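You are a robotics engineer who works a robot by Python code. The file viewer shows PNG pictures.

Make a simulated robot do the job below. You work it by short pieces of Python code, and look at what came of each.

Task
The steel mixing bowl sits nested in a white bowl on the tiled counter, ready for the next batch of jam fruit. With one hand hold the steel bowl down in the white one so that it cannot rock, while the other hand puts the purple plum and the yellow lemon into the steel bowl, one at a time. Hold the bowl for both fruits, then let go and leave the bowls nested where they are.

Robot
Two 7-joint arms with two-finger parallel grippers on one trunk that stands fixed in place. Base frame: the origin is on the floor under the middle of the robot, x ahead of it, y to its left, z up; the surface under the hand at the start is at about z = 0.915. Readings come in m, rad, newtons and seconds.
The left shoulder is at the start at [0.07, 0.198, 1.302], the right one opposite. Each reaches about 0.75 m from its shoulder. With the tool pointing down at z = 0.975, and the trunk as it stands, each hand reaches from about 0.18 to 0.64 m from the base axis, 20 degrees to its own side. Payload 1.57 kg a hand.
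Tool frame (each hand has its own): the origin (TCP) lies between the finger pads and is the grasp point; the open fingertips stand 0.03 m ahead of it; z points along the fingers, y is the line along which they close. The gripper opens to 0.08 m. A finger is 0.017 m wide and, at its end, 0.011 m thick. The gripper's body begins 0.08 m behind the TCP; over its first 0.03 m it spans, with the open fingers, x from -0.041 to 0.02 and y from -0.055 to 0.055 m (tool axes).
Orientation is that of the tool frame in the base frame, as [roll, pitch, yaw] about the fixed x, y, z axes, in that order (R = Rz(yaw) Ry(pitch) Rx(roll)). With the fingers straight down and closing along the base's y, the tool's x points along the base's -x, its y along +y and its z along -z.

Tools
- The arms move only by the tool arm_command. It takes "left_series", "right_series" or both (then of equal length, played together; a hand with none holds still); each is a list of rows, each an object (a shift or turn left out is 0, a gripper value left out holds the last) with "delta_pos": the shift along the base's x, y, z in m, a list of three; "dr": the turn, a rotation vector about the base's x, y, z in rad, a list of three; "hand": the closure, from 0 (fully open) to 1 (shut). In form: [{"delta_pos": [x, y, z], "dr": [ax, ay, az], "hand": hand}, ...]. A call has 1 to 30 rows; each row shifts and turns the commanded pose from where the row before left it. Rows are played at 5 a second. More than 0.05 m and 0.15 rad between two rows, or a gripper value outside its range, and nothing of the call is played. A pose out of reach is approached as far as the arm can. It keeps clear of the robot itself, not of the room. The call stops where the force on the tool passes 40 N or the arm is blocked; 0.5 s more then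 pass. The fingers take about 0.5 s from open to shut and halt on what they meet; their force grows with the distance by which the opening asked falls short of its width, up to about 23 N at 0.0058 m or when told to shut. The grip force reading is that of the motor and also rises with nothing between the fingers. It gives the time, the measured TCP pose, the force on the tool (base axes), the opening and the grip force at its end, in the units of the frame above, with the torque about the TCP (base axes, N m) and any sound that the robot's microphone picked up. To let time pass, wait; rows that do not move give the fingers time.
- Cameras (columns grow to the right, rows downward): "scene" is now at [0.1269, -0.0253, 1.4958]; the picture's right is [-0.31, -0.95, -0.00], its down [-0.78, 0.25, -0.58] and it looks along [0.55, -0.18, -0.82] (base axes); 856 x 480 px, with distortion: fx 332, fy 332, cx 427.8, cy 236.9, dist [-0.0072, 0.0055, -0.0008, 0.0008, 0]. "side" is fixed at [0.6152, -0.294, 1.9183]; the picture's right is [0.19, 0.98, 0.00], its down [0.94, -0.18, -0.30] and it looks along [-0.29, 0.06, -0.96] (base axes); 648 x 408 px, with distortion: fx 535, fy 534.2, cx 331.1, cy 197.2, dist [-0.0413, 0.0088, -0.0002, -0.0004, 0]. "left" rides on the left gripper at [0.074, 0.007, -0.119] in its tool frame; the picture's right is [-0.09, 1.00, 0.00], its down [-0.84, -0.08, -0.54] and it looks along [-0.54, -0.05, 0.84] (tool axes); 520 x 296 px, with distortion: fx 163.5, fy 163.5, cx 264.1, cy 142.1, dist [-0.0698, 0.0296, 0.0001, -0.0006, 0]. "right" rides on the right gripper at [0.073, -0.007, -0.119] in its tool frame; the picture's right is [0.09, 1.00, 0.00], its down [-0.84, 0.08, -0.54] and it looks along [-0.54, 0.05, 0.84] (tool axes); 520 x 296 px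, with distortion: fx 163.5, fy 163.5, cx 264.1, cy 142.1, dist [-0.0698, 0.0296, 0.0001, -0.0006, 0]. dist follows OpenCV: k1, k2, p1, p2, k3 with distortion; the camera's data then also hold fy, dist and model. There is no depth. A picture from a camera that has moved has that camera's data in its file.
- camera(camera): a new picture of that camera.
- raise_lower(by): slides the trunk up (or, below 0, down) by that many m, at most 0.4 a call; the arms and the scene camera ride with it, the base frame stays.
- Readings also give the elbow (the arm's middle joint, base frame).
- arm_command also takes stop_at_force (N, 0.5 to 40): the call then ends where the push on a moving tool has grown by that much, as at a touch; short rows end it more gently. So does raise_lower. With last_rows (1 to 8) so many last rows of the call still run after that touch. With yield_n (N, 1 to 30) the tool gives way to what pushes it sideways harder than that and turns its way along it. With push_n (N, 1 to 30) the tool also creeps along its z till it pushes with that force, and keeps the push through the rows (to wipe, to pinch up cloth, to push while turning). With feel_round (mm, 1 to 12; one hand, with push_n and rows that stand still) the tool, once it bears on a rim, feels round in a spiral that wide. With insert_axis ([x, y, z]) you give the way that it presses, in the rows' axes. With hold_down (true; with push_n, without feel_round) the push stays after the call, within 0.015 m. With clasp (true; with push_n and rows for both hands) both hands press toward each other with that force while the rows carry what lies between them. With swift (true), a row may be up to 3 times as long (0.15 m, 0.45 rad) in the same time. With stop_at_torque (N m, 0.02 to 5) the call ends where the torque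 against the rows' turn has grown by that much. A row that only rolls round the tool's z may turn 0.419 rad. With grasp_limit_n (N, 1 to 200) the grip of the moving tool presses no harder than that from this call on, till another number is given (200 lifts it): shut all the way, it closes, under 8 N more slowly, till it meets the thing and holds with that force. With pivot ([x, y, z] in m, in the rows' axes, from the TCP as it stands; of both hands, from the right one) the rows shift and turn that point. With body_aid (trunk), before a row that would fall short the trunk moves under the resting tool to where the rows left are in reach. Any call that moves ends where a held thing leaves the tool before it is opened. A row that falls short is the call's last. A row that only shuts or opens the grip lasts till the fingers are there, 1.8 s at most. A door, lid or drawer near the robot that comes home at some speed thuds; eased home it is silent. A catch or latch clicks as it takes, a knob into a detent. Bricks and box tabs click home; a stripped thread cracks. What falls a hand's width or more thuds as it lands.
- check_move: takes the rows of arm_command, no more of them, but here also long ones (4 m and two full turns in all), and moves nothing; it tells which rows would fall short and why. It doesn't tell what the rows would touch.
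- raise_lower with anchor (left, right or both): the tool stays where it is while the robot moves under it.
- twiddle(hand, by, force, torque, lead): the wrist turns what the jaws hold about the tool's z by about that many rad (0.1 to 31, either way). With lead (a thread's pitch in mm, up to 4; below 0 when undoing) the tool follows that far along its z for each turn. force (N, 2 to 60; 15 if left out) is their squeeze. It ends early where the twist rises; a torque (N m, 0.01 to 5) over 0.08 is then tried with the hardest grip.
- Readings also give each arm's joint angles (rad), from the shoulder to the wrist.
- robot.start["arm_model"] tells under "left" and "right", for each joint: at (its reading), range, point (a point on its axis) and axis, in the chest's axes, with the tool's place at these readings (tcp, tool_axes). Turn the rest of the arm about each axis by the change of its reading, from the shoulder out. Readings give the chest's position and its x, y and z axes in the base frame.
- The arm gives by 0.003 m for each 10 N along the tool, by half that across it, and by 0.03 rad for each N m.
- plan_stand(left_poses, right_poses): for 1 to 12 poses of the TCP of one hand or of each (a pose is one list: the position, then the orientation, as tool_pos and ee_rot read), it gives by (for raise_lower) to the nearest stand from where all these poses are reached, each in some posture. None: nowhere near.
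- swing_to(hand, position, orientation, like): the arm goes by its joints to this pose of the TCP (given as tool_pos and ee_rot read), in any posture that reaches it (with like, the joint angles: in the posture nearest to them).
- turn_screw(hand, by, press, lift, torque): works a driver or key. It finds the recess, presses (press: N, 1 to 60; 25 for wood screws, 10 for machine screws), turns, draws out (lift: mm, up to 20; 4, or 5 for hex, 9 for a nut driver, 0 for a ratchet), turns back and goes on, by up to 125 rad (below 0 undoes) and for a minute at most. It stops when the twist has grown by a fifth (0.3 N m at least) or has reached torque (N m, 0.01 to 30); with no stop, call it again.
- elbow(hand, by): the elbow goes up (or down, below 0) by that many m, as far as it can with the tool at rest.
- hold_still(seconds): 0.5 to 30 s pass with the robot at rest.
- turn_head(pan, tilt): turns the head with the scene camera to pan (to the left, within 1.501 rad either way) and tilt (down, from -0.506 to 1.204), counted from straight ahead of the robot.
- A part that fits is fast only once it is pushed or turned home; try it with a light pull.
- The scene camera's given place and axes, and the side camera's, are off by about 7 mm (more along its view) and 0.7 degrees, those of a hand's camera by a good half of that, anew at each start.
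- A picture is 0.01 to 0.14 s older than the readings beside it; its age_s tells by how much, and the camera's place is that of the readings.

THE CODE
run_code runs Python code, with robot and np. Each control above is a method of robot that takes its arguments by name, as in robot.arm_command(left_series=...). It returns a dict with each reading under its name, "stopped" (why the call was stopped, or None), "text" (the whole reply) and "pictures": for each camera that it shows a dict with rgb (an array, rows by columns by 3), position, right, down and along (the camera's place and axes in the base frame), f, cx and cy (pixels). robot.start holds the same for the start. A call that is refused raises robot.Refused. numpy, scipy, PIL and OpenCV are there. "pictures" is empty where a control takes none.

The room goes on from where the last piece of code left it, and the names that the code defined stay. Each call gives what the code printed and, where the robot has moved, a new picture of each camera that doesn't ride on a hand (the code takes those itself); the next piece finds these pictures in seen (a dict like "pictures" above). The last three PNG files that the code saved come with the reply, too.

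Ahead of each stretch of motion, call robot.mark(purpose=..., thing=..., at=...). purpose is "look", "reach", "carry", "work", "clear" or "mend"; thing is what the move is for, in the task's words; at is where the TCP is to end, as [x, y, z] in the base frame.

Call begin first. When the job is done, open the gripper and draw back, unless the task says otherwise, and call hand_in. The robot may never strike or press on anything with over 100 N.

Request:
begin()

```text
The code runs in /workdir/runs/start0.
time_s: 0.0
left_tool_pos: [0.3306, -0.0197, 1.3634]
left_ee_rot: [3.141, -0.001, -3.141]
left_force: [-0.2, 0.8, -0.4]
left_wrist_torque: [0.03, -0.02, 0.02]
left_finger_gap: 0.0798
left_grasp_force: 0.0
left_joint angles: [2.115, 0.272, -1.15, 1.691, 2.222, -1.997, 1.681]
left_elbow: [0.2753, 0.2414, 1.4393]
right_tool_pos: [0.2995, -0.4523, 1.3143]
right_ee_rot: [-3.14, 0.001, -3.14]
right_force: [-0.2, 0.1, -1.1]
right_wrist_torque: [0.0, 0.02, 0.05]
right_finger_gap: 0.0802
right_grasp_force: 0.1
right_joint angles: [1.908, -0.159, 1.051, 1.861, 1.047, 1.981, 1.239]
right_elbow: [0.3042, -0.184, 1.3974]
trunk travel left (down, up): [-0.876, 0.064]
chest position: [0.0026, -0.0018, 1.3026]
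chest axes: [[1.0, -0.0002, -0.0023], [0.0002, 1.0, 0.0009], [0.0023, -0.0009, 1.0]]
head pan, tilt: [-0.314, 0.953]
at 0 s; pictures: scene, side
```

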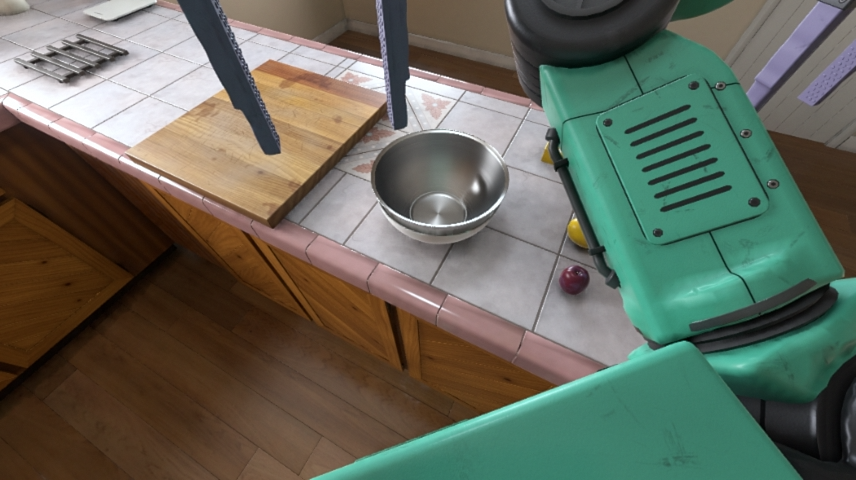

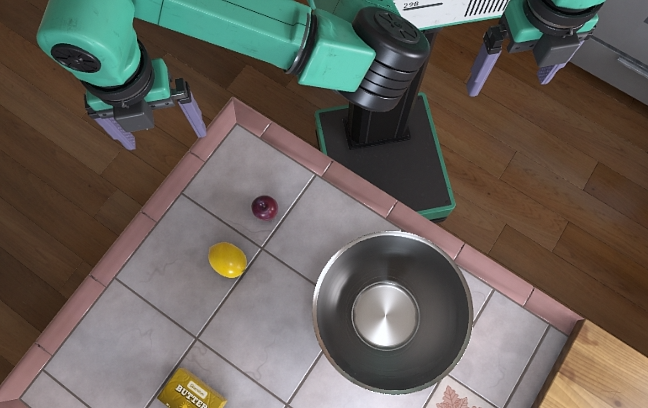

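```python
import cv2, json
from PIL import Image
print(robot.start.keys())
P=robot.start['pictures']
for k,v in P.items():
    print(k,{a:b for a,b in v.items() if a!='rgb'})
print(json.dumps(robot.start['arm_model'],default=str))
def crop(p,box,s,name):
    im=Image.fromarray(p['rgb']).crop(box); im=im.resize((im.width*s,im.height*s),Image.BICUBIC); im.save(name)
crop(P['scene'],(350,110,630,310),5,'a.png')
crop(P['side'],(190,180,490,408),4,'b.png')
L=robot.camera(camera='left');R=robot.camera(camera='right')
Image.fromarray(np.vstack([L['pictures']['left']['rgb'],R['pictures']['right']['rgb']])).resize((1040,1184)).save('c.png')
```

```text
dict_keys(['stopped', 'text', 'time_s', 'left_tool_pos', 'left_ee_rot', 'left_force', 'left_wrist_torque', 'left_finger_gap', 'left_grasp_force', 'left_joint angles', 'left_elbow', 'right_tool_pos', 'right_ee_rot', 'right_force', 'right_wrist_torque', 'right_finger_gap', 'right_grasp_force', 'right_joint angles', 'right_elbow', 'trunk travel left (down, up)', 'chest position', 'chest axes', 'head pan, tilt', 'pictures', 'arm_model'])
scene {'position': array([ 0.1269, -0.0253,  1.4958]), 'right': array([-3.099e-01, -9.508e-01, -1.000e-04]), 'down': array([-0.7763,  0.253 , -0.5774]), 'along': array([ 0.549 , -0.1788, -0.8165]), 'f': 332.0, 'cx': 427.8, 'cy': 236.9, 'fy': 332.0, 'dist': array([-0.0072,  0.0055, -0.0008,  0.0008,  0.    ]), 'model': 'radial', 'age_s': 0.038}
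right {'position': array([ 0.2248, -0.4595,  1.4328]), 'right': array([-0.0923,  0.9957, -0.0033]), 'down': array([0.8373, 0.0794, 0.541 ]), 'along': array([ 0.5388,  0.0472, -0.841 ]), 'f': 163.5, 'cx': 264.1, 'cy': 142.1, 'fy': 163.5, 'dist': array([-0.0698,  0.0296,  0.0001, -0.0006,  0.    ]), 'model': 'radial', 'age_s': 0.04}
left {'position': array([ 0.2583, -0.0116,  1.4806]), 'right': array([9.430e-02, 9.955e-01, 2.000e-04]), 'down': array([ 0.8377, -0.0794,  0.5404]), 'along': array([ 0.538 , -0.0508, -0.8414]), 'f': 163.5, 'cx': 264.1, 'cy': 142.1, 'fy': 163.5, 'dist': array([-0.0698,  0.0296,  0.0001, -0.0006,  0.    ]), 'model': 'radial', 'age_s': 0.036}
side {'position': array([ 0.6152, -0.294 ,  1.9183]), 'right': array([0.1901, 0.9818, 0.    ]), 'down': array([ 0.9377, -0.1815, -0.2963]), 'along': array([-0.2909,  0.0563, -0.9551]), 'f': 535.0, 'cx': 331.1, 'cy': 197.2, 'fy': 534.2, 'dist': array([-0.0413,  0.0088, -0.0002, -0.0004,  0.    ]), 'model': 'radial', 'age_s': 0.099}
{"left": {"at": [2.11586, 0.27192, -1.15087, 1.6907, 2.22111, -1.99596, 1.68023], "range": [[-1.15192, 2.96706], [-0.40143, 2.56563], [-2.56563, 2.56563], [0.03491, 2.51327], [-2.86234, 2.86234], [-2.00713, 2.00713], [-3.00197, 3.00197]], "point": [[0.0669, 0.1347, 0.0003], [0.0669, 0.1995, 0.0003], [0.1286, 0.2197, 0.0378], [0.2724, 0.2423, 0.1387], [0.2858, 0.1642, 0.1918], [0.3233, -0.0176, 0.2722], [0.3235, -0.0176, 0.2172]], "axis": [[0.0, -1.0, 0.0009], [-0.5204, 0.0008, 0.8539], [-0.8226, -0.269, -0.5011], [0.5687, -0.3933, -0.7224], [0.1011, 0.905, -0.4132], [-0.994, 0.1093, -0.0039], [-0.0038, 0.0012, 1.0]], "slides": [false, false, false, false, false, false, false], "tcp": [0.3241, -0.0178, 0.0622], "tool_axes": [[-1.0, 0.0, -0.0038], [0.0, 1.0, -0.0012], [0.0038, -0.0012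, -1.0]]}, "right": {"at": [1.90817, -0.15935, 1.05051, 1.85965, 1.04755, 1.98043, 1.23849], "range": [[-1.15192, 2.96706], [-0.40143, 2.56563], [-2.56563, 2.56563], [0.03491, 2.51327], [-2.86234, 2.86234], [-2.00713, 2.00713], [-3.00197, 3.00197]], "point": [[0.0669, -0.1324, 0.0006], [0.0669, -0.1972, 0.0006], [0.1367, -0.1853, 0.0253], [0.2985, -0.1813, 0.0971], [0.2957, -0.2629, 0.1465], [0.2919, -0.4495, 0.2244], [0.2921, -0.4497, 0.1694]], "axis": [[0.0, -1.0, 0.0009], [0.3333, -0.0008, -0.9428], [0.9309, 0.1589, 0.3289], [0.3635, -0.4915, -0.7913], [-0.2997, -0.866, 0.4003], [0.9457, -0.325, 0.0049], [0.0039, -0.0037, -1.0]], "slides": [false, false, false, false, false, false, false], "tcp": [0.2927, -0.4503, 0.0144], "tool_axes": [[-1.0, -0.0013, -0.0039], [-0.0013, 1.0, -0.0037], [0.0039, -0.0037, -1.0]]}}
at 0 s; pictures: a.png, b.png, c.png
```

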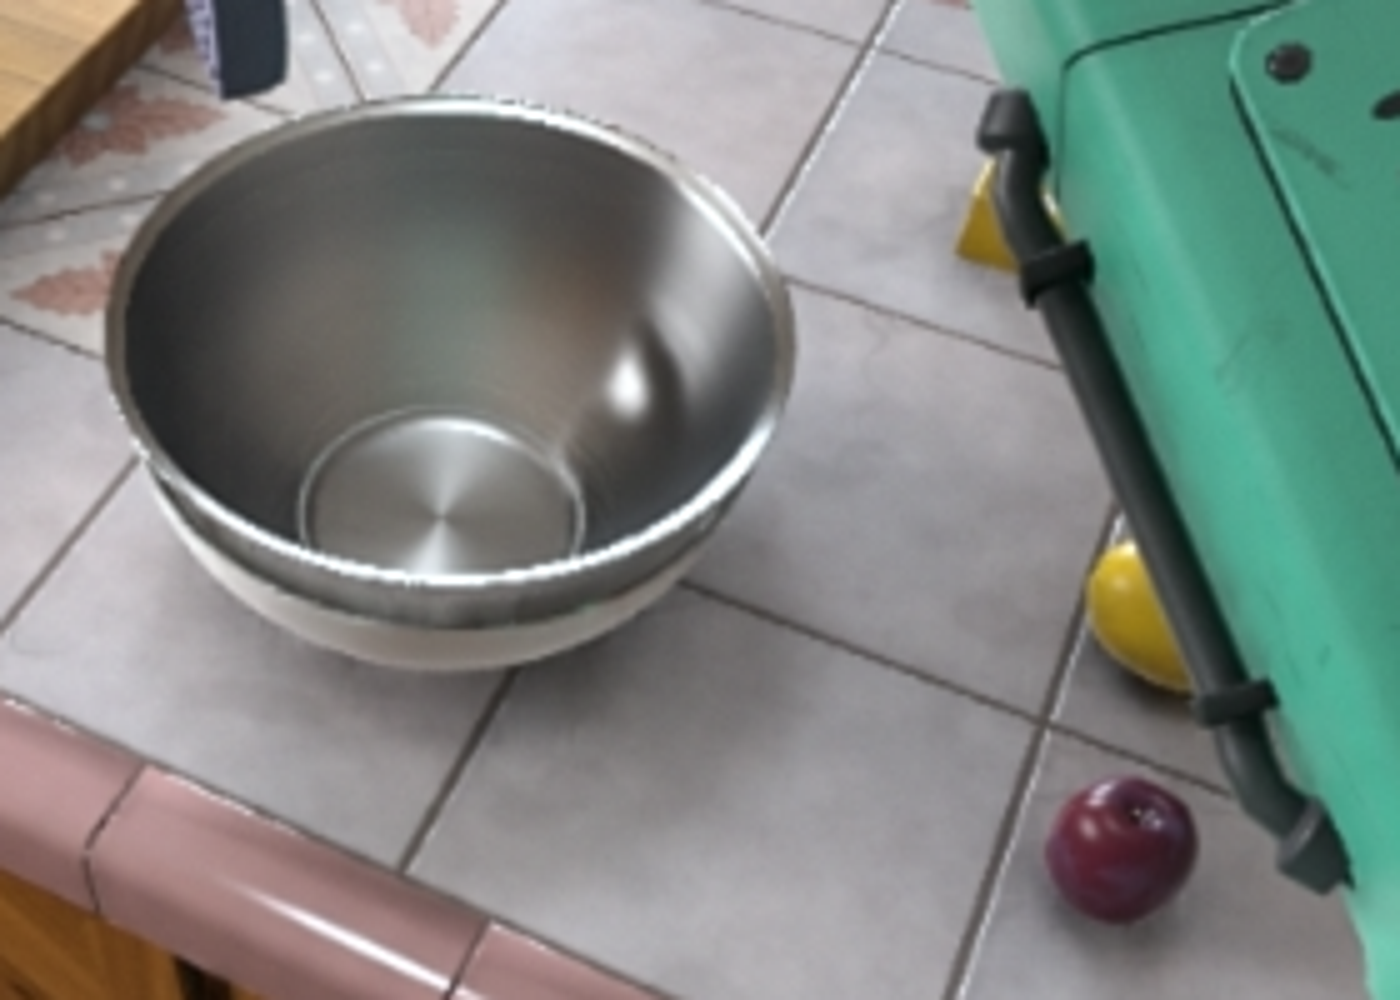

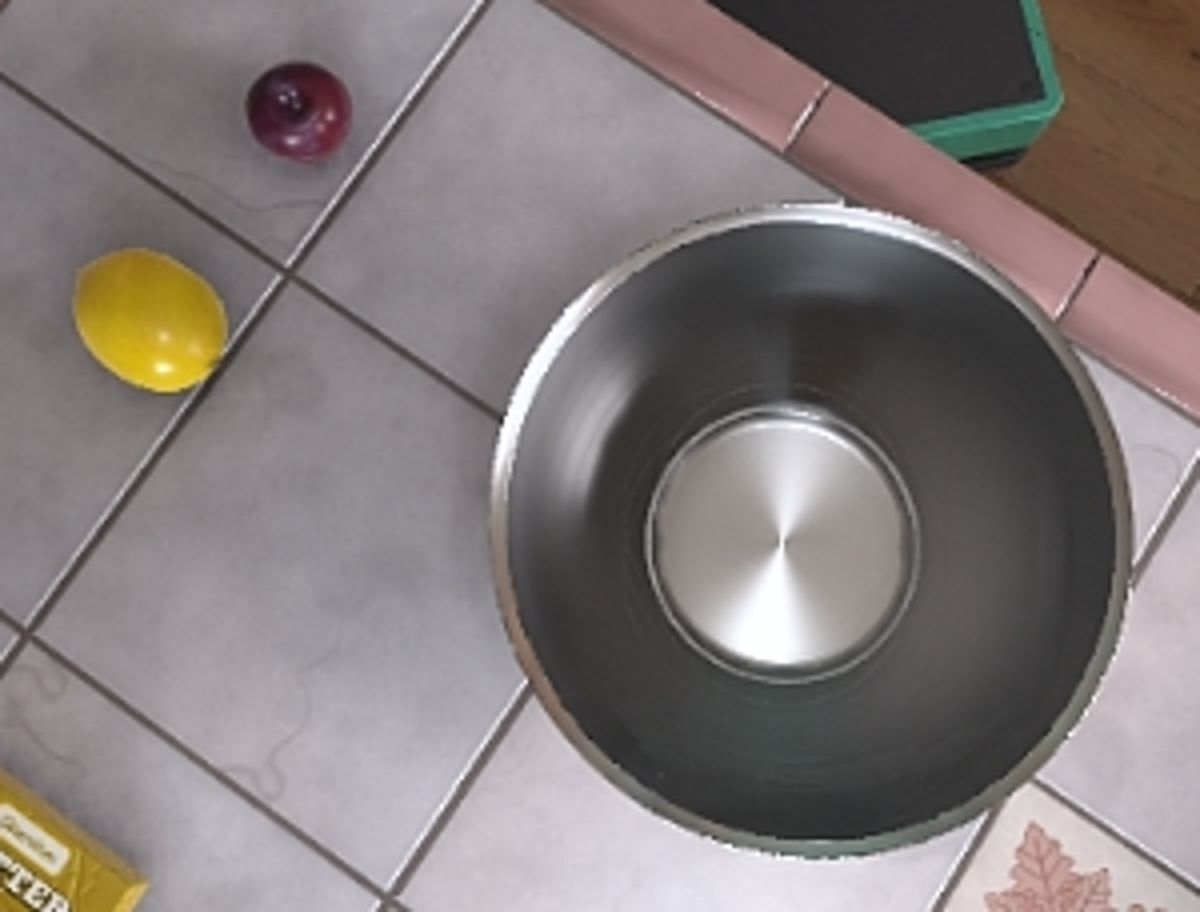

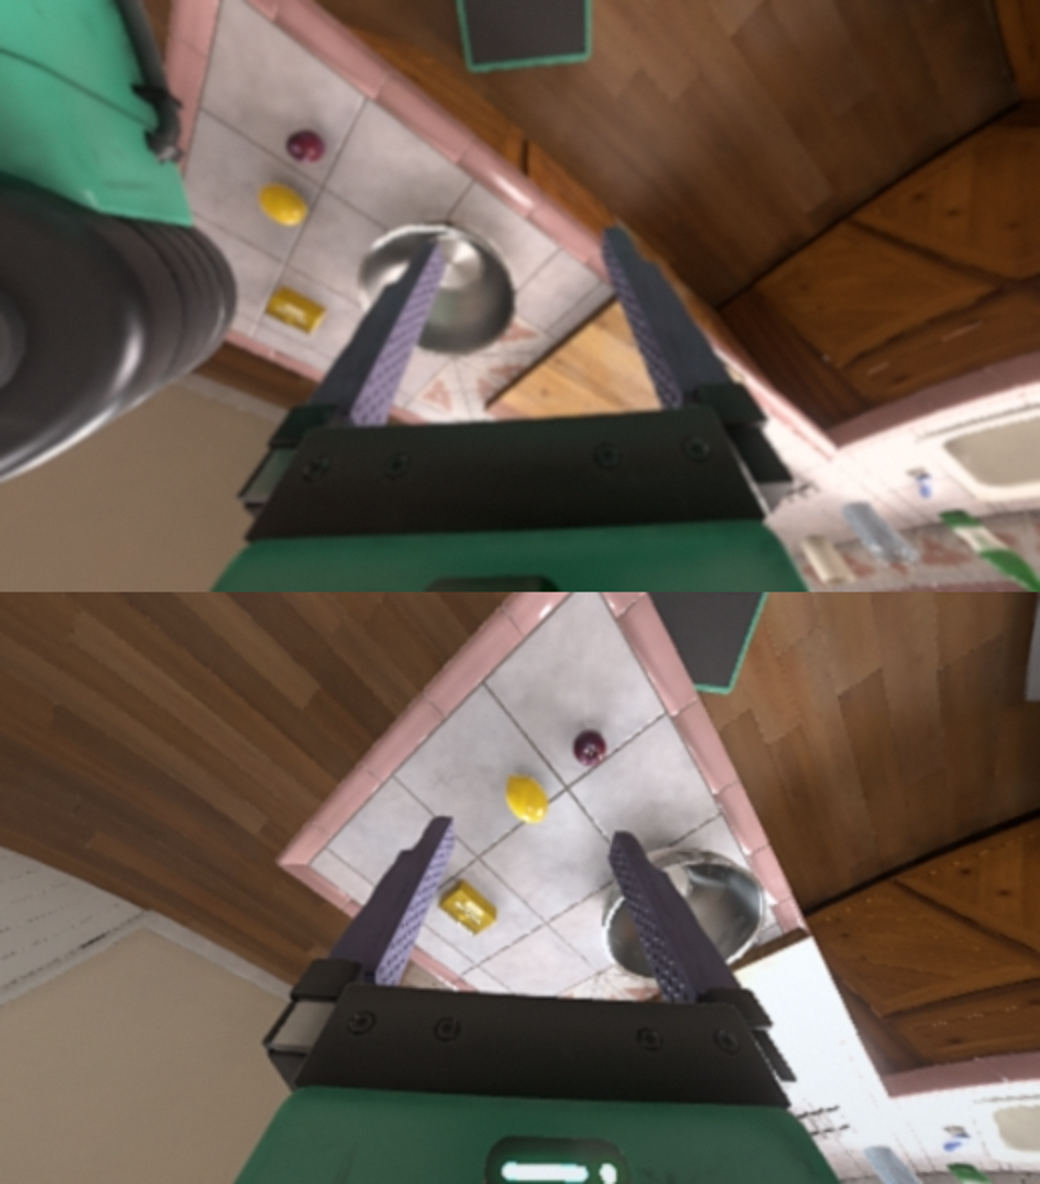

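```python
from scipy.optimize import least_squares
from scipy.spatial.transform import Rotation as Rot
def KD(p): return np.array([[p['f'],0,p['cx']],[0,p.get('fy',p['f']),p['cy']],[0,0,1.]]),np.array(p['dist'],float)
def Rm(p):
    M=np.array([p['right'],p['down'],p['along']],float); u,s,v=np.linalg.svd(M); return u@v
def ray(p,uv):
    K,D=KD(p); n=cv2.undistortPointsIter(np.array([[uv]],float),K,D,None,None,(3,100,1e-9))[0,0]
    d=Rm(p).T@np.array([n[0],n[1],1]); return np.array(p['position'],float),d/np.linalg.norm(d)
def proj(p,X):
    K,D=KD(p); X=np.atleast_2d(X); Xc=(X-p['position'])@Rm(p).T
    return cv2.projectPoints(Xc,np.zeros(3),np.zeros(3),K,D)[0][:,0]
def onz(p,uv,z):
    o,d=ray(p,uv); return o+d*(z-o[2])/d[2]
def tri(obs):
    A=np.zeros((3,3));b=np.zeros(3)
    for p,uv in obs:
        o,d=ray(p,uv);M=np.eye(3)-np.outer(d,d);A+=M;b+=M@o
    X=np.linalg.solve(A,b)
    return X,[np.round(proj(p,X)[0]-uv,1) for p,uv in obs]
sc,sd,lc,rc=P['scene'],P['side'],L['pictures']['left'],R['pictures']['right']
S=lambda x,y:(350+(x+.5)/5-.5,110+(y+.5)/5-.5)
D_=lambda x,y:(190+(x+.5)/4-.5,180+(y+.5)/4-.5)
Lc=lambda x,y:((x+.5)/2-.5,(y+.5)/2-.5)
Rc=lambda x,y:((x+.5)/2-.5,(y-592+.5)/2-.5)
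print('plum',tri([(sc,S(1122,848)),(sd,D_(299,111)),(lc,Lc(305,146)),(rc,Rc(589,748))]))
print('plum',tri([(sc,S(1122,848)),(sd,D_(299,111))]))
print('lemon',tri([(sd,D_(151,320)),(lc,Lc(283,204)),(rc,Rc(526,799))]))
print('cross',tri([(sc,S(1043,722)),(sd,D_(286,270)),(lc,Lc(323,188)),(rc,Rc(567,789))]))
print('cross',tri([(sc,S(1043,722)),(sd,D_(286,270))]))
print('bottom',tri([(sc,S(441,522)),(sd,D_(783,541))]))
rs=[S(*q) for q in [(105,340),(135,240),(220,155),(330,108),(450,94),(570,112),(680,160),(765,240),(796,330),(775,420),(700,510),(600,565),(470,587),(350,575),(230,530),(140,450)]]
rd=[D_(*q) for q in [(490,520),(510,400),(580,295),(690,222),(810,201),(930,222),(1050,310),(1115,425),(1134,540),(1105,675),(1030,778),(920,842),(810,858),(690,835),(580,755),(515,650)]]
def rimres(x,obs):
    r=[]
    for p,pts in obs:
        for uv in pts:
            X=onz(p,uv,x[2]); r.append(np.hypot(*(X[:2]-x[:2]))-x[3])
    return np.array(r)
f=least_squares(rimres,[.5,-.17,1.03,.13],args=([(sc,rs),(sd,rd)],));print(f.x,np.round(f.fun*1000,1))
for z in (1.0,1.02,1.04,1.06):
  for nm,o in (('sc',(sc,rs)),('sd',(sd,rd))):
    g=least_squares(lambda x:rimres([x[0],x[1],z,x[2]],[o]),[.5,-.17,.13]);print(z,nm,g.x.round(4),g.fun.std())
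```

```text
plum (array([ 0.31333504, -0.36653861,  0.9517104 ]), [array([-0.5,  3. ]), array([-1.6, -1.4]), array([0. , 1.5]), array([0.2, 1.2])])
plum (array([ 0.31724694, -0.36508456,  0.95804377]), [array([-1.1, -0.2]), array([-0.9, -0.5])])
lemon (array([ 0.39750784, -0.44946563,  0.94300298]), [array([-1.3, -1.3]), array([1. , 0.3]), array([-0.1,  0.3])])
cross (array([ 0.38338434, -0.3850896 ,  0.92461426]), [array([-0.6,  2.5]), array([-0.6, -0.5]), array([-0.6,  0.7]), array([0.1, 1. ])])
cross (array([ 0.38560587, -0.38424973,  0.93123357]), [array([-0.4, -0.1]), array([-0.4, -0.2])])
bottom (array([ 0.55252317, -0.18452032,  0.93984614]), [array([-0.9, -0.1]), array([-1.1, -0.3])])
[ 0.5530861  -0.18477703  1.06231842  0.12788808] [-2.6 -3.4 -2.2 -0.6  0.5  0.4  1.2  2.2  1.8  0.   0.   1.1  0.5 -0.2
 -0.2 -0.8 -2.6 -1.6 -2.1 -1.2 -0.4  2.4  2.1  1.1  0.9  1.2  1.2  0.9
  0.5  1.5 -0.1 -1.7]
1.0 sc [ 0.6135 -0.2096  0.146 ] 0.0008943635845005843
1.0 sd [ 0.5493 -0.1751  0.1373] 0.0008950296657492023
1.02 sc [ 0.5939 -0.2022  0.1402] 0.0008582859893210415
1.02 sd [ 0.5508 -0.1777  0.1344] 0.0008755364790836485
1.04 sc [ 0.5742 -0.1948  0.1343] 0.0008222083941414839
1.04 sd [ 0.5522 -0.1803  0.1314] 0.0008560432924180776
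1.06 sc [ 0.5546 -0.1873  0.1284] 0.0007861307989619541
1.06 sd [ 0.5536 -0.1829  0.1284] 0.0008365501057525188
at 0 s; pictures: none, as the robot has not moved
```

```python
def ortho(p,z,x0=.15,x1=.85,y0=-.75,y1=.15,res=.001):
    xs=np.arange(x1,x0,-res);ys=np.arange(y1,y0,-res)
    X,Y=np.meshgrid(xs,ys,indexing='ij')
    W=np.stack([X,Y,np.full_like(X,z)],-1).reshape(-1,3)
    Xc=(W-p['position'])@Rm(p).T
    x=Xc[:,0]/Xc[:,2];y=Xc[:,1]/Xc[:,2];k1,k2,p1,p2,k3=p['dist'];r2=x*x+y*y
    g=1+k1*r2+k2*r2*r2
    u=p['f']*(x*g+2*p1*x*y+p2*(r2+2*x*x))+p['cx'];v=p['fy']*(y*g+p1*(r2+2*y*y)+2*p2*x*y)+p['cy']
    return cv2.remap(p['rgb'],u.reshape(X.shape).astype('f4'),v.reshape(X.shape).astype('f4'),cv2.INTER_CUBIC)
O=[ortho(p,.915) for p in (sc,sd,lc,rc)]
Image.fromarray(np.vstack([np.hstack(O[:2]),np.hstack(O[2:])])).save('a.png')
crop(sd,(0,0,648,204),3,'b.png')
crop(sc,(160,0,856,240),2,'c.png')
```

```text
at 0 s; pictures: a.png, b.png, c.png
```

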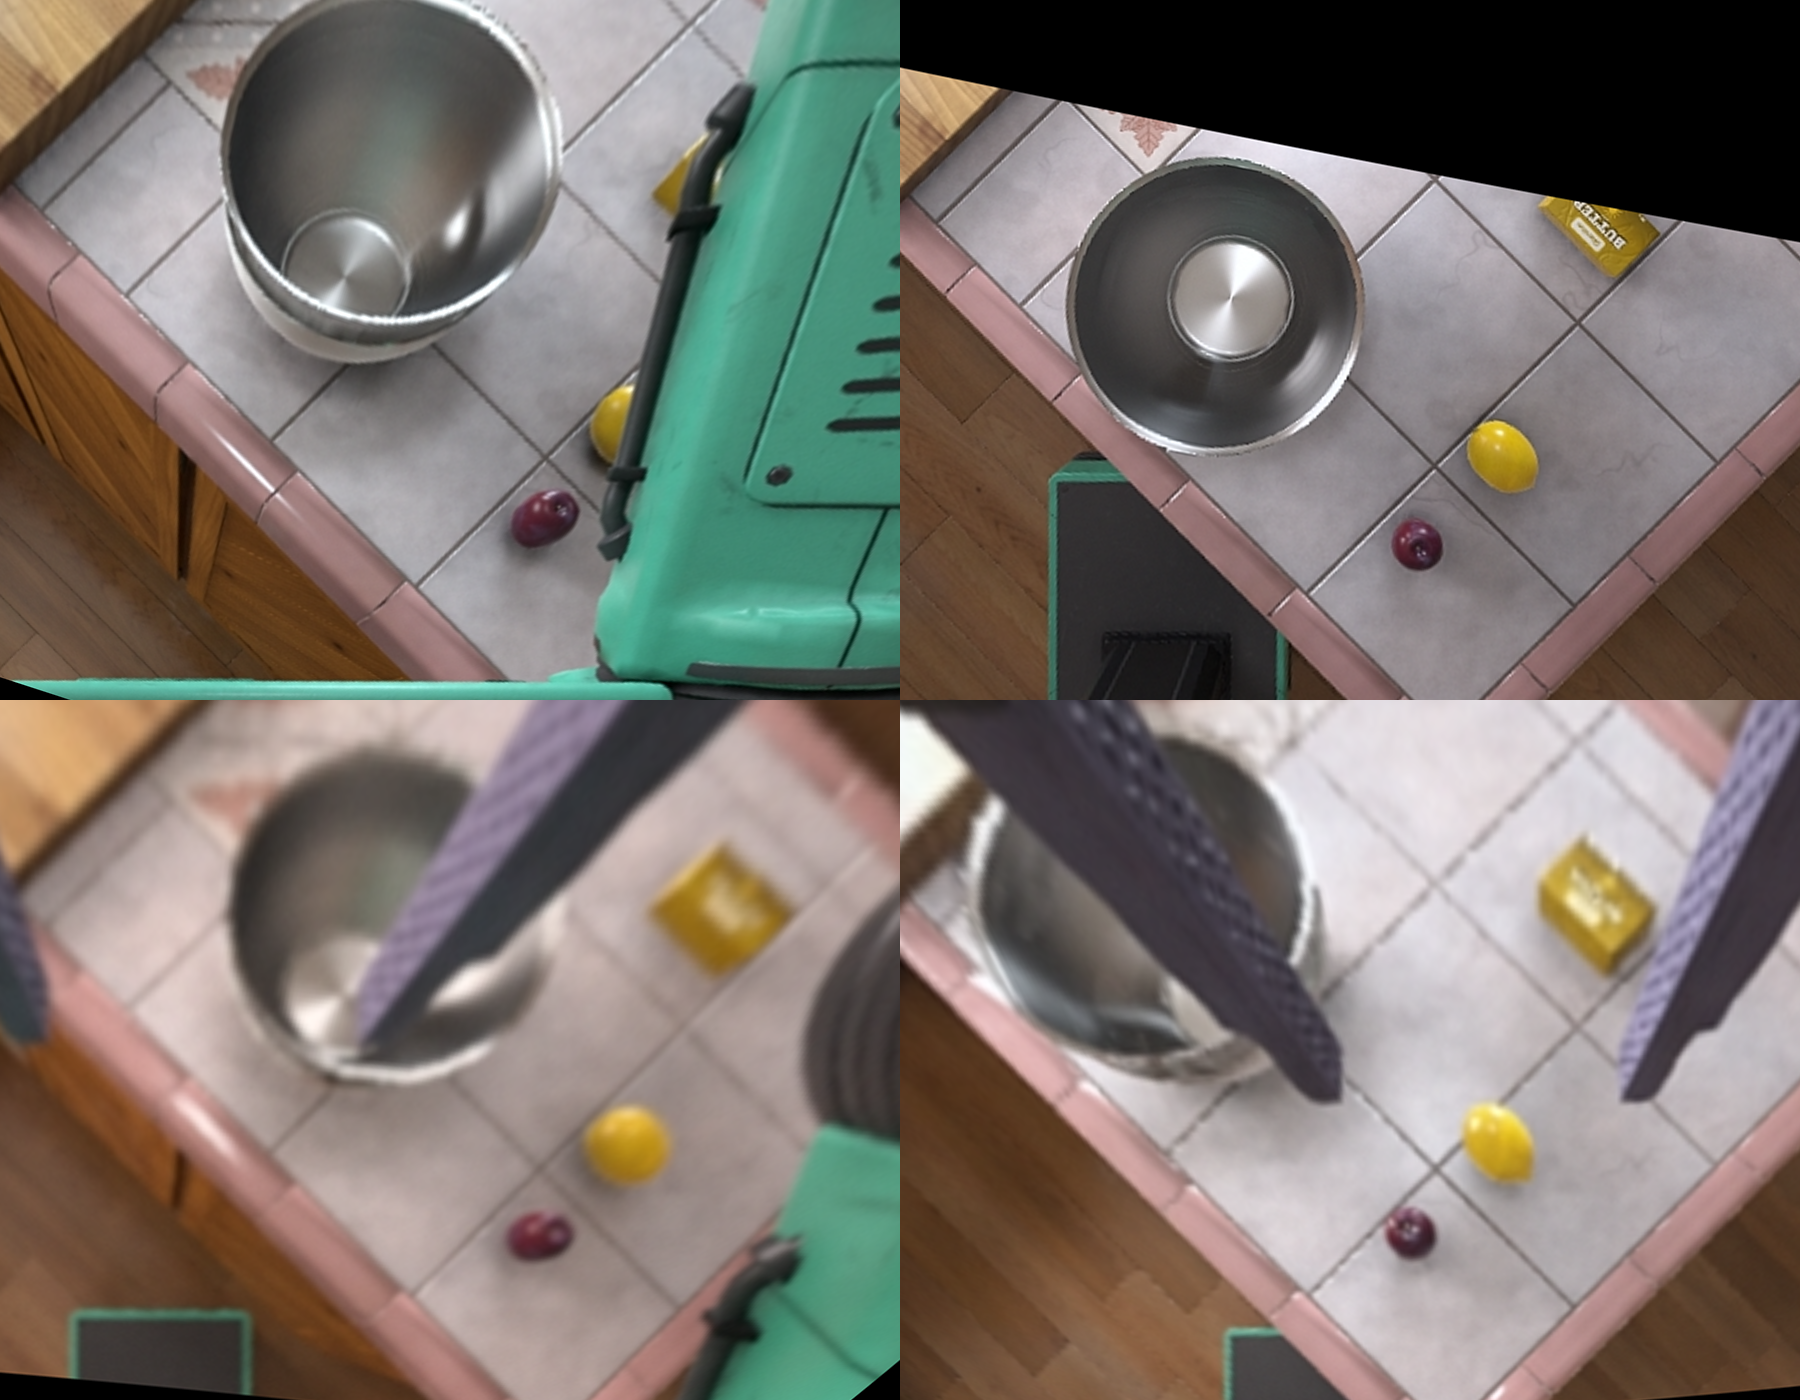

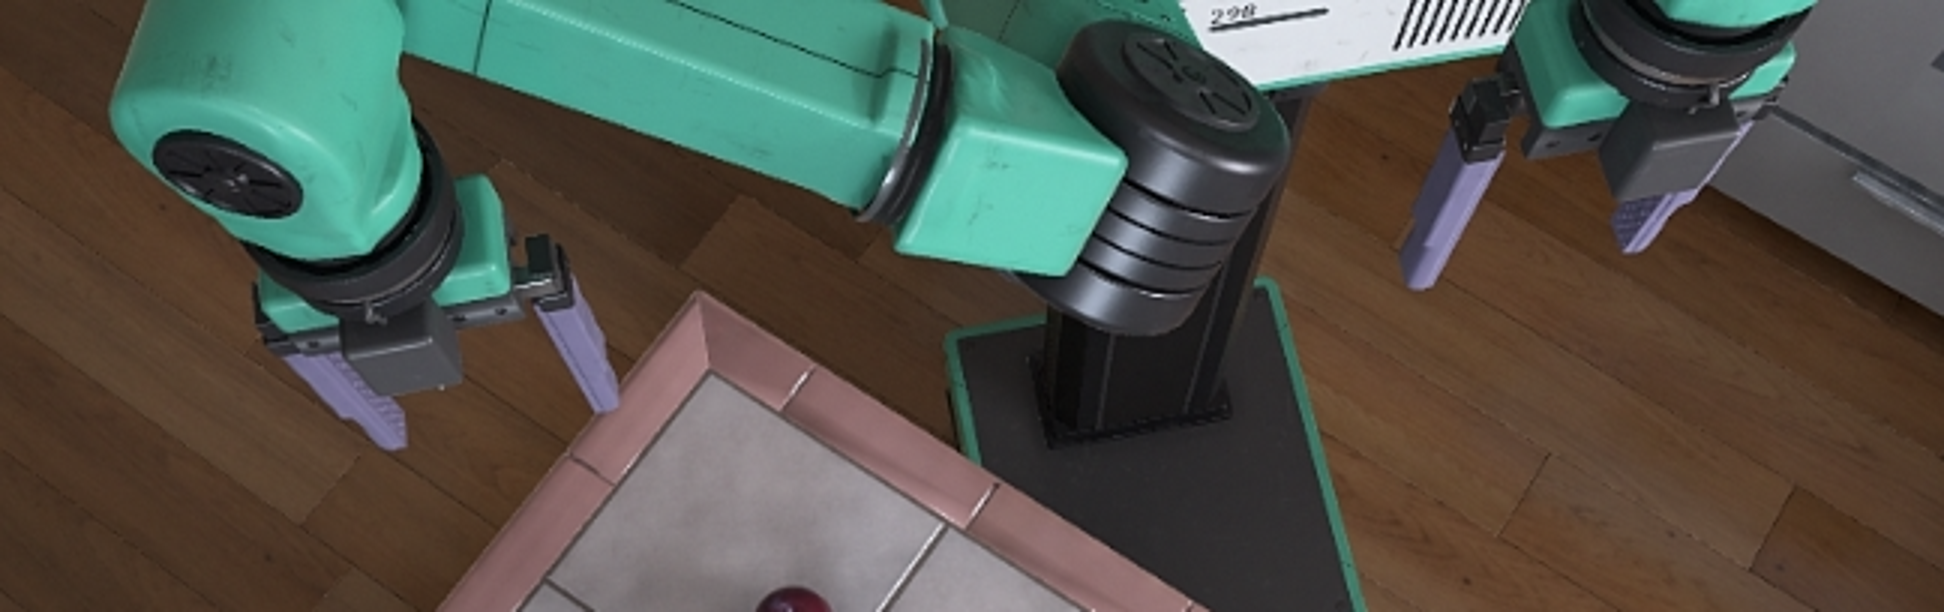

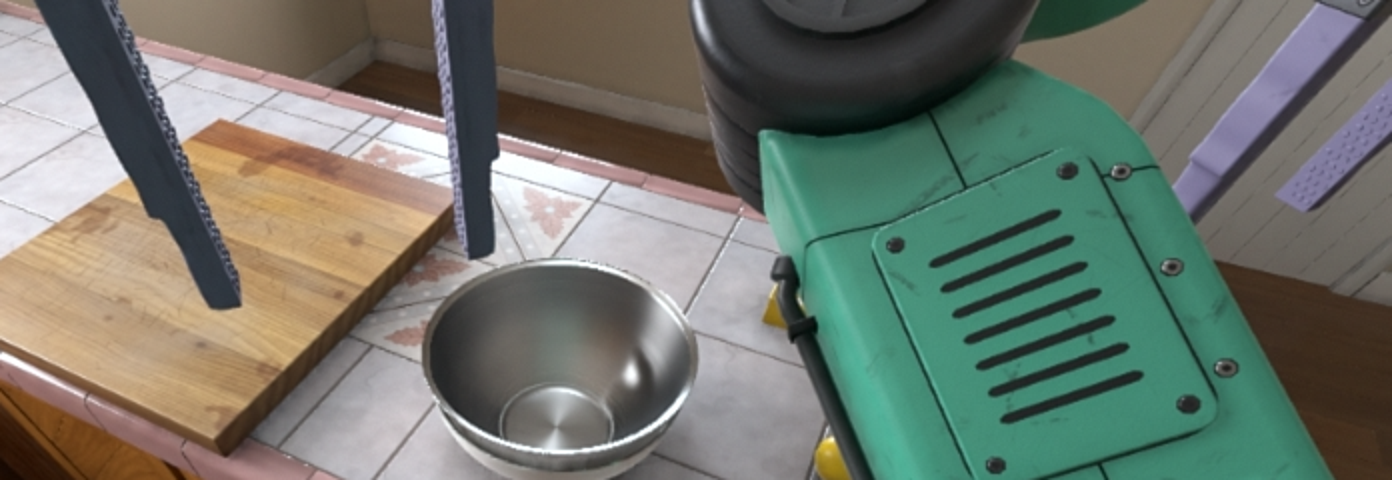

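```python
cams={'sc':sc,'sd':sd,'lc':lc,'rc':rc}
pts=[dict(sc=(545,458),sd=(537,467),lc=(541,467),rc=(537,468)),dict(sc=(415,586),sd=(409,592),lc=(412,595),rc=(411,597)),
dict(sc=(272,442),lc=(272,452),rc=(272,452)),dict(sc=(127,294),sd=(122,305),lc=(128,307)),dict(sc=(42,211),sd=(41,222)),dict(sc=(170,85),sd=(162,102)),
dict(sd=(536,181),rc=(535,181)),dict(sd=(678,324),rc=(678,325),lc=(684,329)),dict(sd=(672,606),rc=(672,606),lc=(677,608)),dict(sd=(813,463),rc=(813,465))]
W=lambda c:np.array([.85-c[1]*.001,.15-c[0]*.001,.915])
obs=[{k:proj(cams[k],W(c))[0] for k,c in d.items()} for d in pts]
free=[dict(sc=S(1122,848),sd=D_(299,111),lc=Lc(305,146),rc=Rc(589,748)),dict(sd=D_(151,320),lc=Lc(283,204),rc=Rc(526,799)),dict(sc=S(441,522),sd=D_(783,541))]
def adj(p,d):
    q=dict(p);M=Rm(p)@Rot.from_rotvec(d[3:]).as_matrix().T
    q['position']=p['position']+d[:3];q['right'],q['down'],q['along']=M;return q
names=list(cams)
def ba(x):
    C={k:adj(cams[k],x[6*i:6*i+6]) for i,k in enumerate(names)};r=[]
    for i,k in enumerate(names):
        s=1 if i<2 else .55
        r+=list(x[6*i:6*i+3]/(.005*s))+list(x[6*i+3:6*i+6]/(.008*s))
    z=x[24];r.append((z-.915)/.002);j=25
    for o in obs:
        X=np.array([x[j],x[j+1],z]);j+=2
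        for k,uv in o.items(): r+=list((proj(C[k],X)[0]-uv)/.5)
    for o in free:
        X=x[j:j+3];j+=3
        for k,uv in o.items(): r+=list((proj(C[k],X)[0]-uv)/.5)
    r+=list(rimres(x[j:j+4],[(C['sc'],rs),(C['sd'],rd)])/.001)
    return np.array(r)
x0=np.r_[np.zeros(24),.915,np.concatenate([W(list(d.values())[-1])[:2] for d in pts]),.313,-.366,.94,.397,-.449,.94,.55,-.18,.93,.553,-.185,1.05,.13]
f=least_squares(ba,x0,x_scale=.01);print(f.cost,len(f.fun));print(f.x[:24].reshape(4,6).round(4),f.x[24]);print(f.x[-13:].round(4))
print(np.sqrt(np.diag(np.linalg.inv(f.jac.T@f.jac)))[-13:].round(4))
corr={k:f.x[6*i:6*i+6] for i,k in enumerate(names)}
C={k:adj(cams[k],corr[k]) for k in names}
a=ortho(C['sd'],.941,.27,.46,-.51,-.32,.00025);b=ortho(C['rc'],.941,.27,.46,-.51,-.32,.00025)
Image.fromarray(np.hstack([a,b])).save('a.png')
crop(sc,(365,170,515,255),10,'b.png')
```

```text
31.46847690148117 131
[[-0.0046  0.0023 -0.0048  0.0018  0.0032  0.003 ]
 [-0.0024 -0.0066 -0.0017  0.0054 -0.0012 -0.0016]
 [ 0.0007  0.0015  0.0003  0.0031 -0.0007  0.0032]
 [ 0.0014 -0.0002  0.0009  0.0024  0.0006 -0.0026]] 0.9154103236896787
[ 0.3131 -0.3659  0.9457  0.3988 -0.4485  0.9414  0.5513 -0.183   0.9265
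  0.5519 -0.1837  1.0507  0.1293]
[0.0023 0.0024 0.0024 0.0025 0.0025 0.0029 0.0027 0.0024 0.0027 0.0025
 0.0023 0.0018 0.0006]
at 0 s; pictures: a.png, b.png
```

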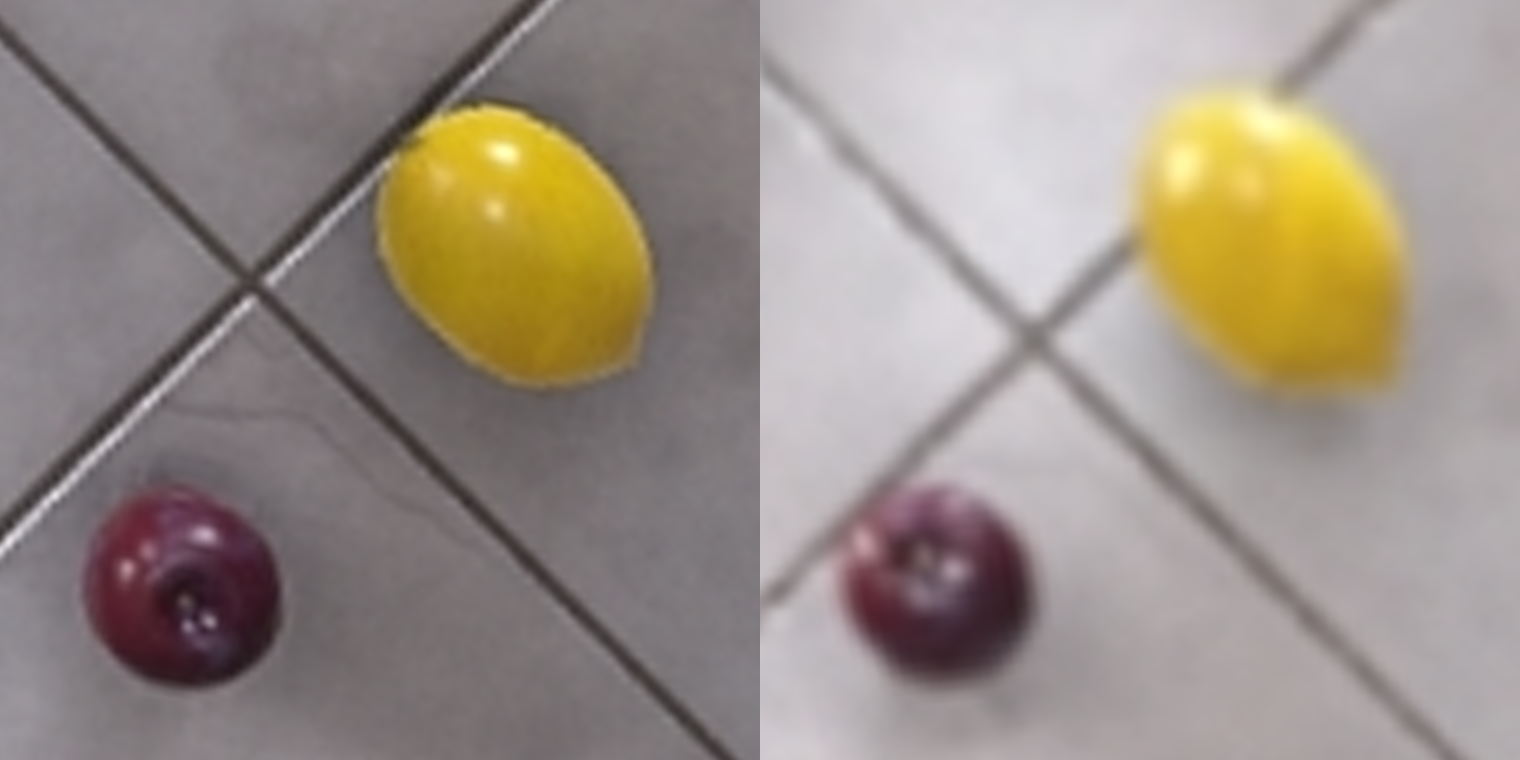

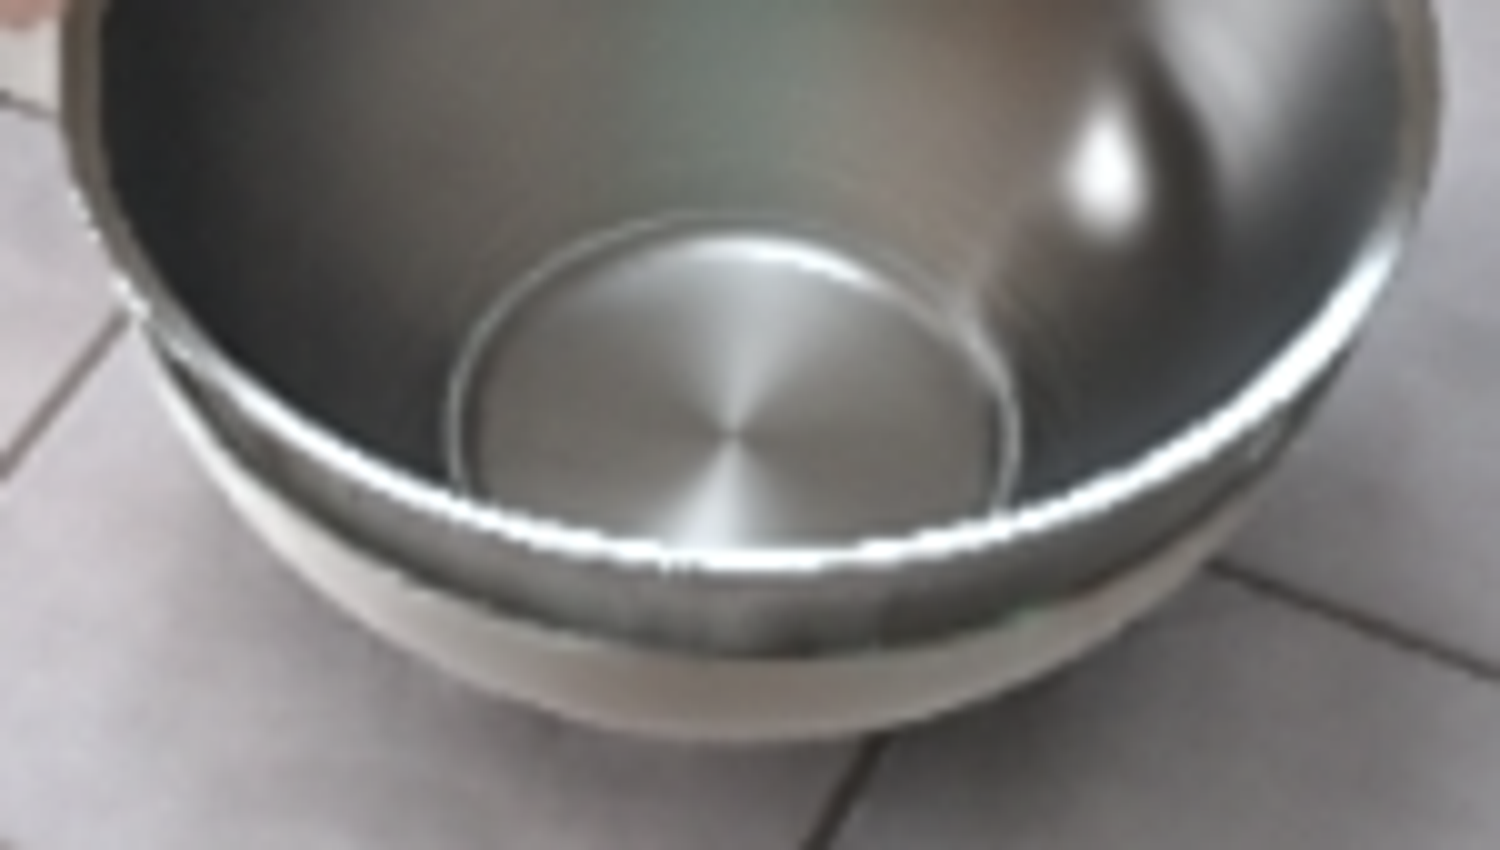

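```python
BC=np.array([.552,-.1835]);ZR=1.051
B=lambda x,y:(365+(x+.5)/10-.5,170+(y+.5)/10-.5)
wp=[B(*q) for q in [(165,360),(220,432),(300,510),(400,572),(500,615),(620,648),(750,660),(880,650),(1000,620),(1100,580),(1200,520)]]
g=least_squares(lambda x:rimres([*BC,x[0],x[1]],[(C['sc'],wp)]),[1.,.12]);print('white/steel boundary',g.x,g.fun.round(4))
for z in (.97,.98,.99,1.0,1.01,1.02,1.03):
    print(z,np.round([np.hypot(*(onz(C['sc'],u,z)[:2]-BC)) for u in wp],3))
# inner edge of lip, flat bottom
print('lip in',[round(np.hypot(*(onz(C['sd'],D_(*q),ZR)[:2]-BC)),4) for q in [(510,520),(1115,540),(810,222),(810,840)]])
print('ring',[round(np.hypot(*(onz(C['sd'],D_(*q),.93)[:2]-BC)),4) for q in [(647,541),(919,541),(783,406),(783,683)]])
AM=robot.start['arm_model'];CH=np.array(robot.start['chest position']);CA=np.array(robot.start['chest axes']).T
def fk(h,q):
    m=AM[h];Rr=np.eye(3);t=np.zeros(3);ps=[]
    for i in range(7):
        p=np.array(m['point'][i]);a=np.array(m['axis'][i]);a/=np.linalg.norm(a)
        ps.append(CH+CA@(Rr@p+t))
        Ri=Rot.from_rotvec(a*(q[i]-m['at'][i])).as_matrix()
        t=t+Rr@(p-Ri@p);Rr=Rr@Ri
    return CH+CA@(Rr@np.array(m['tcp'])+t),CA@Rr@np.array(m['tool_axes']).T,np.array(ps)
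R0=Rot.from_matrix(np.diag([-1.,1,-1]))
def ik(h,p,Rt,q0,w=.01):
    lo,hi=np.array(AM[h]['range']).T
    def r(q):
        a,b,_=fk(h,q);return np.r_[(a-p)*10,(Rot.from_matrix(b)*Rt.inv()).as_rotvec(),w*(q-q0)]
    s=least_squares(r,np.clip(q0,lo+.01,hi-.01),bounds=(lo,hi));return s.x,np.abs(s.fun[:6]).max()
Rz=lambda d:Rot.from_euler('z',d,degrees=True)
qR=np.array(robot.start['right_joint angles']);qL=np.array(robot.start['left_joint angles'])
for q0 in (qR,np.array([.8,.9,-1.,1.6,-1.3,1.4,-1.]),np.array([.8,.9,-1.,1.6,1.9,-1.4,1.5]),np.array([.8,.3,0,1.6,0,1.4,0])):
  print()
  for p,y in (([.313,-.366,1.05],20),([.313,-.366,.95],20),([.399,-.449,.95],45),([.399,-.449,1.12],45),([.55,-.19,1.12],20),([.58,-.18,.96],20),([.52,-.21,.96],20)):
    q,e=ik('right',np.array(p),Rz(y)*R0,q0);q0=q;print(p,y,q.round(2),round(e,3),fk('right',q)[2][3].round(3))
def rows(p0,R_0,p1,R_1,n,hand=None):
    d=(np.array(p1)-p0)/n;r=(R_1*R_0.inv()).as_rotvec()/n
    return [dict(delta_pos=d.tolist(),dr=r.tolist(),**({} if hand is None else {'hand':hand})) for _ in range(n)]
ang=105;u=np.array([np.cos(np.radians(ang)),np.sin(np.radians(ang)),0])
RL=Rz(ang-90)*Rot.from_euler('x',-10,degrees=True)*R0
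pL=np.r_[BC,ZR]+u*.125
print(RL.as_matrix(),pL,ik('left',pL,RL,qL))
print(robot.check_move(left_series=rows(np.array(robot.start['left_tool_pos']),R0,pL,RL,12)))
print(robot.check_move(right_series=rows(np.array(robot.start['right_tool_pos']),R0,[.313,-.366,.95],Rz(20)*R0,10)+rows(np.array([.313,-.366,.95]),R0,[.35,-.33,1.12],R0,4)+rows(np.array([.35,-.33,1.12]),R0,[.58,-.18,1.12],R0,7)+rows(np.array([.58,-.18,1.12]),R0,[.58,-.18,.96],R0,4)))
```

```text
white/steel boundary [1.0143798  0.12030323] [ 0.0004 -0.0008 -0.0007 -0.0009 -0.0006  0.0002  0.0005  0.0004  0.0001
  0.0004  0.001 ]
0.97 [0.118 0.11  0.102 0.096 0.092 0.09  0.089 0.091 0.094 0.099 0.107]
0.98 [0.118 0.111 0.105 0.1   0.098 0.097 0.096 0.098 0.1   0.104 0.109]
0.99 [0.118 0.113 0.109 0.106 0.104 0.104 0.104 0.104 0.106 0.108 0.112]
1.0 [0.119 0.115 0.113 0.111 0.11  0.11  0.111 0.111 0.112 0.113 0.116]
1.01 [0.12  0.118 0.118 0.117 0.117 0.117 0.118 0.118 0.118 0.118 0.119]
1.02 [0.122 0.122 0.122 0.123 0.123 0.124 0.125 0.125 0.124 0.124 0.124]
1.03 [0.125 0.125 0.127 0.129 0.13  0.131 0.132 0.131 0.13  0.129 0.128]
lip in [np.float64(0.1207), np.float64(0.121), np.float64(0.1205), np.float64(0.1229)]
ring [np.float64(0.0611), np.float64(0.0624), np.float64(0.0617), np.float64(0.062)]

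[0.313, -0.366, 1.05] 20 [ 1.07 -0.4   1.36  2.23  1.88  2.01  1.04] 0.166 [ 0.283 -0.126  1.192]
[0.313, -0.366, 0.95] 20 [ 0.35 -0.4   1.09  2.17  2.61  1.93  1.52] 0.0 [ 0.163 -0.124  1.082]
[0.399, -0.449, 0.95] 45 [0.58 0.   1.06 1.59 2.63 1.86 1.22] 0.0 [ 0.217 -0.224  1.101]
[0.399, -0.449, 1.12] 45 [ 1.18 -0.14  1.14  1.83  1.89  2.01  0.82] 0.0 [ 0.306 -0.19   1.217]
[0.55, -0.19, 1.12] 20 [ 1.15 -0.4   0.75  1.26  2.18  2.01  2.23] 0.099 [ 0.294 -0.119  1.224]
[0.58, -0.18, 0.96] 20 [ 1.02 -0.31  0.9   0.89  2.26  1.57  2.4 ] 0.0 [ 0.287 -0.143  1.189]
[0.52, -0.21, 0.96] 20 [ 0.71 -0.4   0.72  1.41  2.41  1.76  2.21] 0.0 [ 0.241 -0.118  1.137]

[0.313, -0.366, 1.05] 20 [ 0.32  1.91 -0.64  2.08 -1.57  1.19 -3.  ] 0.14 [ 0.07  -0.44   1.373]
[0.313, -0.366, 0.95] 20 [-0.47  1.98 -0.27  1.92 -1.57  0.74 -3.  ] 0.096 [ 0.135 -0.432  1.372]
[0.399, -0.449, 0.95] 45 [-0.9   2.57 -0.36  1.69 -1.6   0.03 -3.  ] 0.34 [ 0.246 -0.343  1.409]
[0.399, -0.449, 1.12] 45 [-0.17  2.57 -0.44  2.04 -1.64  0.48 -3.  ] 0.471 [ 0.129 -0.345  1.499]
[0.55, -0.19, 1.12] 20 [-1.15  2.57  0.91  1.13 -1.15  1.3  -3.  ] 0.094 [ 0.279 -0.317  1.378]
[0.58, -0.18, 0.96] 20 [-1.15  2.57  0.42  1.42 -0.99  0.4  -3.  ] 0.398 [ 0.277 -0.326  1.368]
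[0.52, -0.21, 0.96] 20 [-1.15  2.57  0.4   1.43 -1.01  0.58 -3.  ] 0.22 [ 0.277 -0.326  1.367]

[0.313, -0.366, 1.05] 20 [ 0.84  1.88 -1.1   2.4   1.54 -1.26  0.24] 0.0 [ 0.039 -0.445  1.347]
[0.313, -0.366, 0.95] 20 [ 0.67  1.7  -1.29  2.26  1.23 -1.04  0.32] 0.0 [ 0.072 -0.45   1.312]
[0.399, -0.449, 0.95] 45 [ 0.8   1.42 -1.2   1.7   1.41 -1.2  -0.5 ] 0.0 [ 0.121 -0.442  1.267]
[0.399, -0.449, 1.12] 45 [ 1.05  1.54 -0.96  1.84  1.58 -1.67 -0.5 ] 0.0 [ 0.103 -0.448  1.302]
[0.55, -0.19, 1.12] 20 [ 1.36  0.59 -1.17  1.4   1.34 -1.82  0.4 ] 0.0 [ 0.288 -0.317  1.267]
[0.58, -0.18, 0.96] 20 [ 1.18  0.35 -1.33  0.94  1.22 -1.44  0.22] 0.0 [ 0.298 -0.26   1.217]
[0.52, -0.21, 0.96] 20 [ 1.07  0.7  -1.3   1.48  1.2  -1.47  0.39] 0.0 [ 0.255 -0.34   1.209]

[0.313, -0.366, 1.05] 20 [ 1.07 -0.4   1.36  2.23  1.88  2.01  1.04] 0.166 [ 0.283 -0.126  1.192]
[0.313, -0.366, 0.95] 20 [ 0.35 -0.4   1.09  2.17  2.61  1.93  1.52] 0.0 [ 0.163 -0.124  1.082]
[0.399, -0.449, 0.95] 45 [0.58 0.   1.06 1.59 2.63 1.86 1.22] 0.0 [ 0.217 -0.224  1.101]
[0.399, -0.449, 1.12] 45 [ 1.18 -0.14  1.14  1.83  1.89  2.01  0.82] 0.0 [ 0.306 -0.19   1.217]
[0.55, -0.19, 1.12] 20 [ 1.15 -0.4   0.75  1.26  2.18  2.01  2.23] 0.099 [ 0.294 -0.119  1.224]
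[0.58, -0.18, 0.96] 20 [ 1.02 -0.31  0.9   0.89  2.26  1.57  2.4 ] 0.0 [ 0.287 -0.143  1.189]
[0.52, -0.21, 0.96] 20 [ 0.71 -0.4   0.72  1.41  2.41  1.76  2.21] 0.0 [ 0.241 -0.118  1.137]
[[-9.65925826e-01 -2.54887002e-01  4.49434555e-02]
 [-2.58819045e-01  9.51251243e-01 -1.67731259e-01]
 [ 3.46944695e-18 -1.73648178e-01 -9.84807753e-01]] [ 0.51964762 -0.06275927  1.051     ] (array([ 1.54496593,  0.11670177, -1.68545969,  1.28300105,  1.60518058,
       -1.27794459,  1.42392559]), np.float64(4.0033252060034386e-05))
{'stopped': None, 'text': 'every row is in reach', 'every row is in reach': '', 'pictures': {}}
{'stopped': None, 'text': "right hand would fall short: row 17, 18, 19, 20, 21, 22, 23, 24, 25 (row 17: the arm would meet the robot's body; short by 0.005 m and 0.0 rad; another posture of the arm reaches the last pose; with body_aid the robot looks for a place from which the rows are in reach)", 'right hand would fall short': "row 17, 18, 19, 20, 21, 22, 23, 24, 25 (row 17: the arm would meet the robot's body; short by 0.005 m and 0.0 rad; another posture of the arm reaches the last pose; with body_aid the robot looks for a place from which the rows are in reach)", 'pictures': {}}
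at 0 s; pictures: scene, side
```

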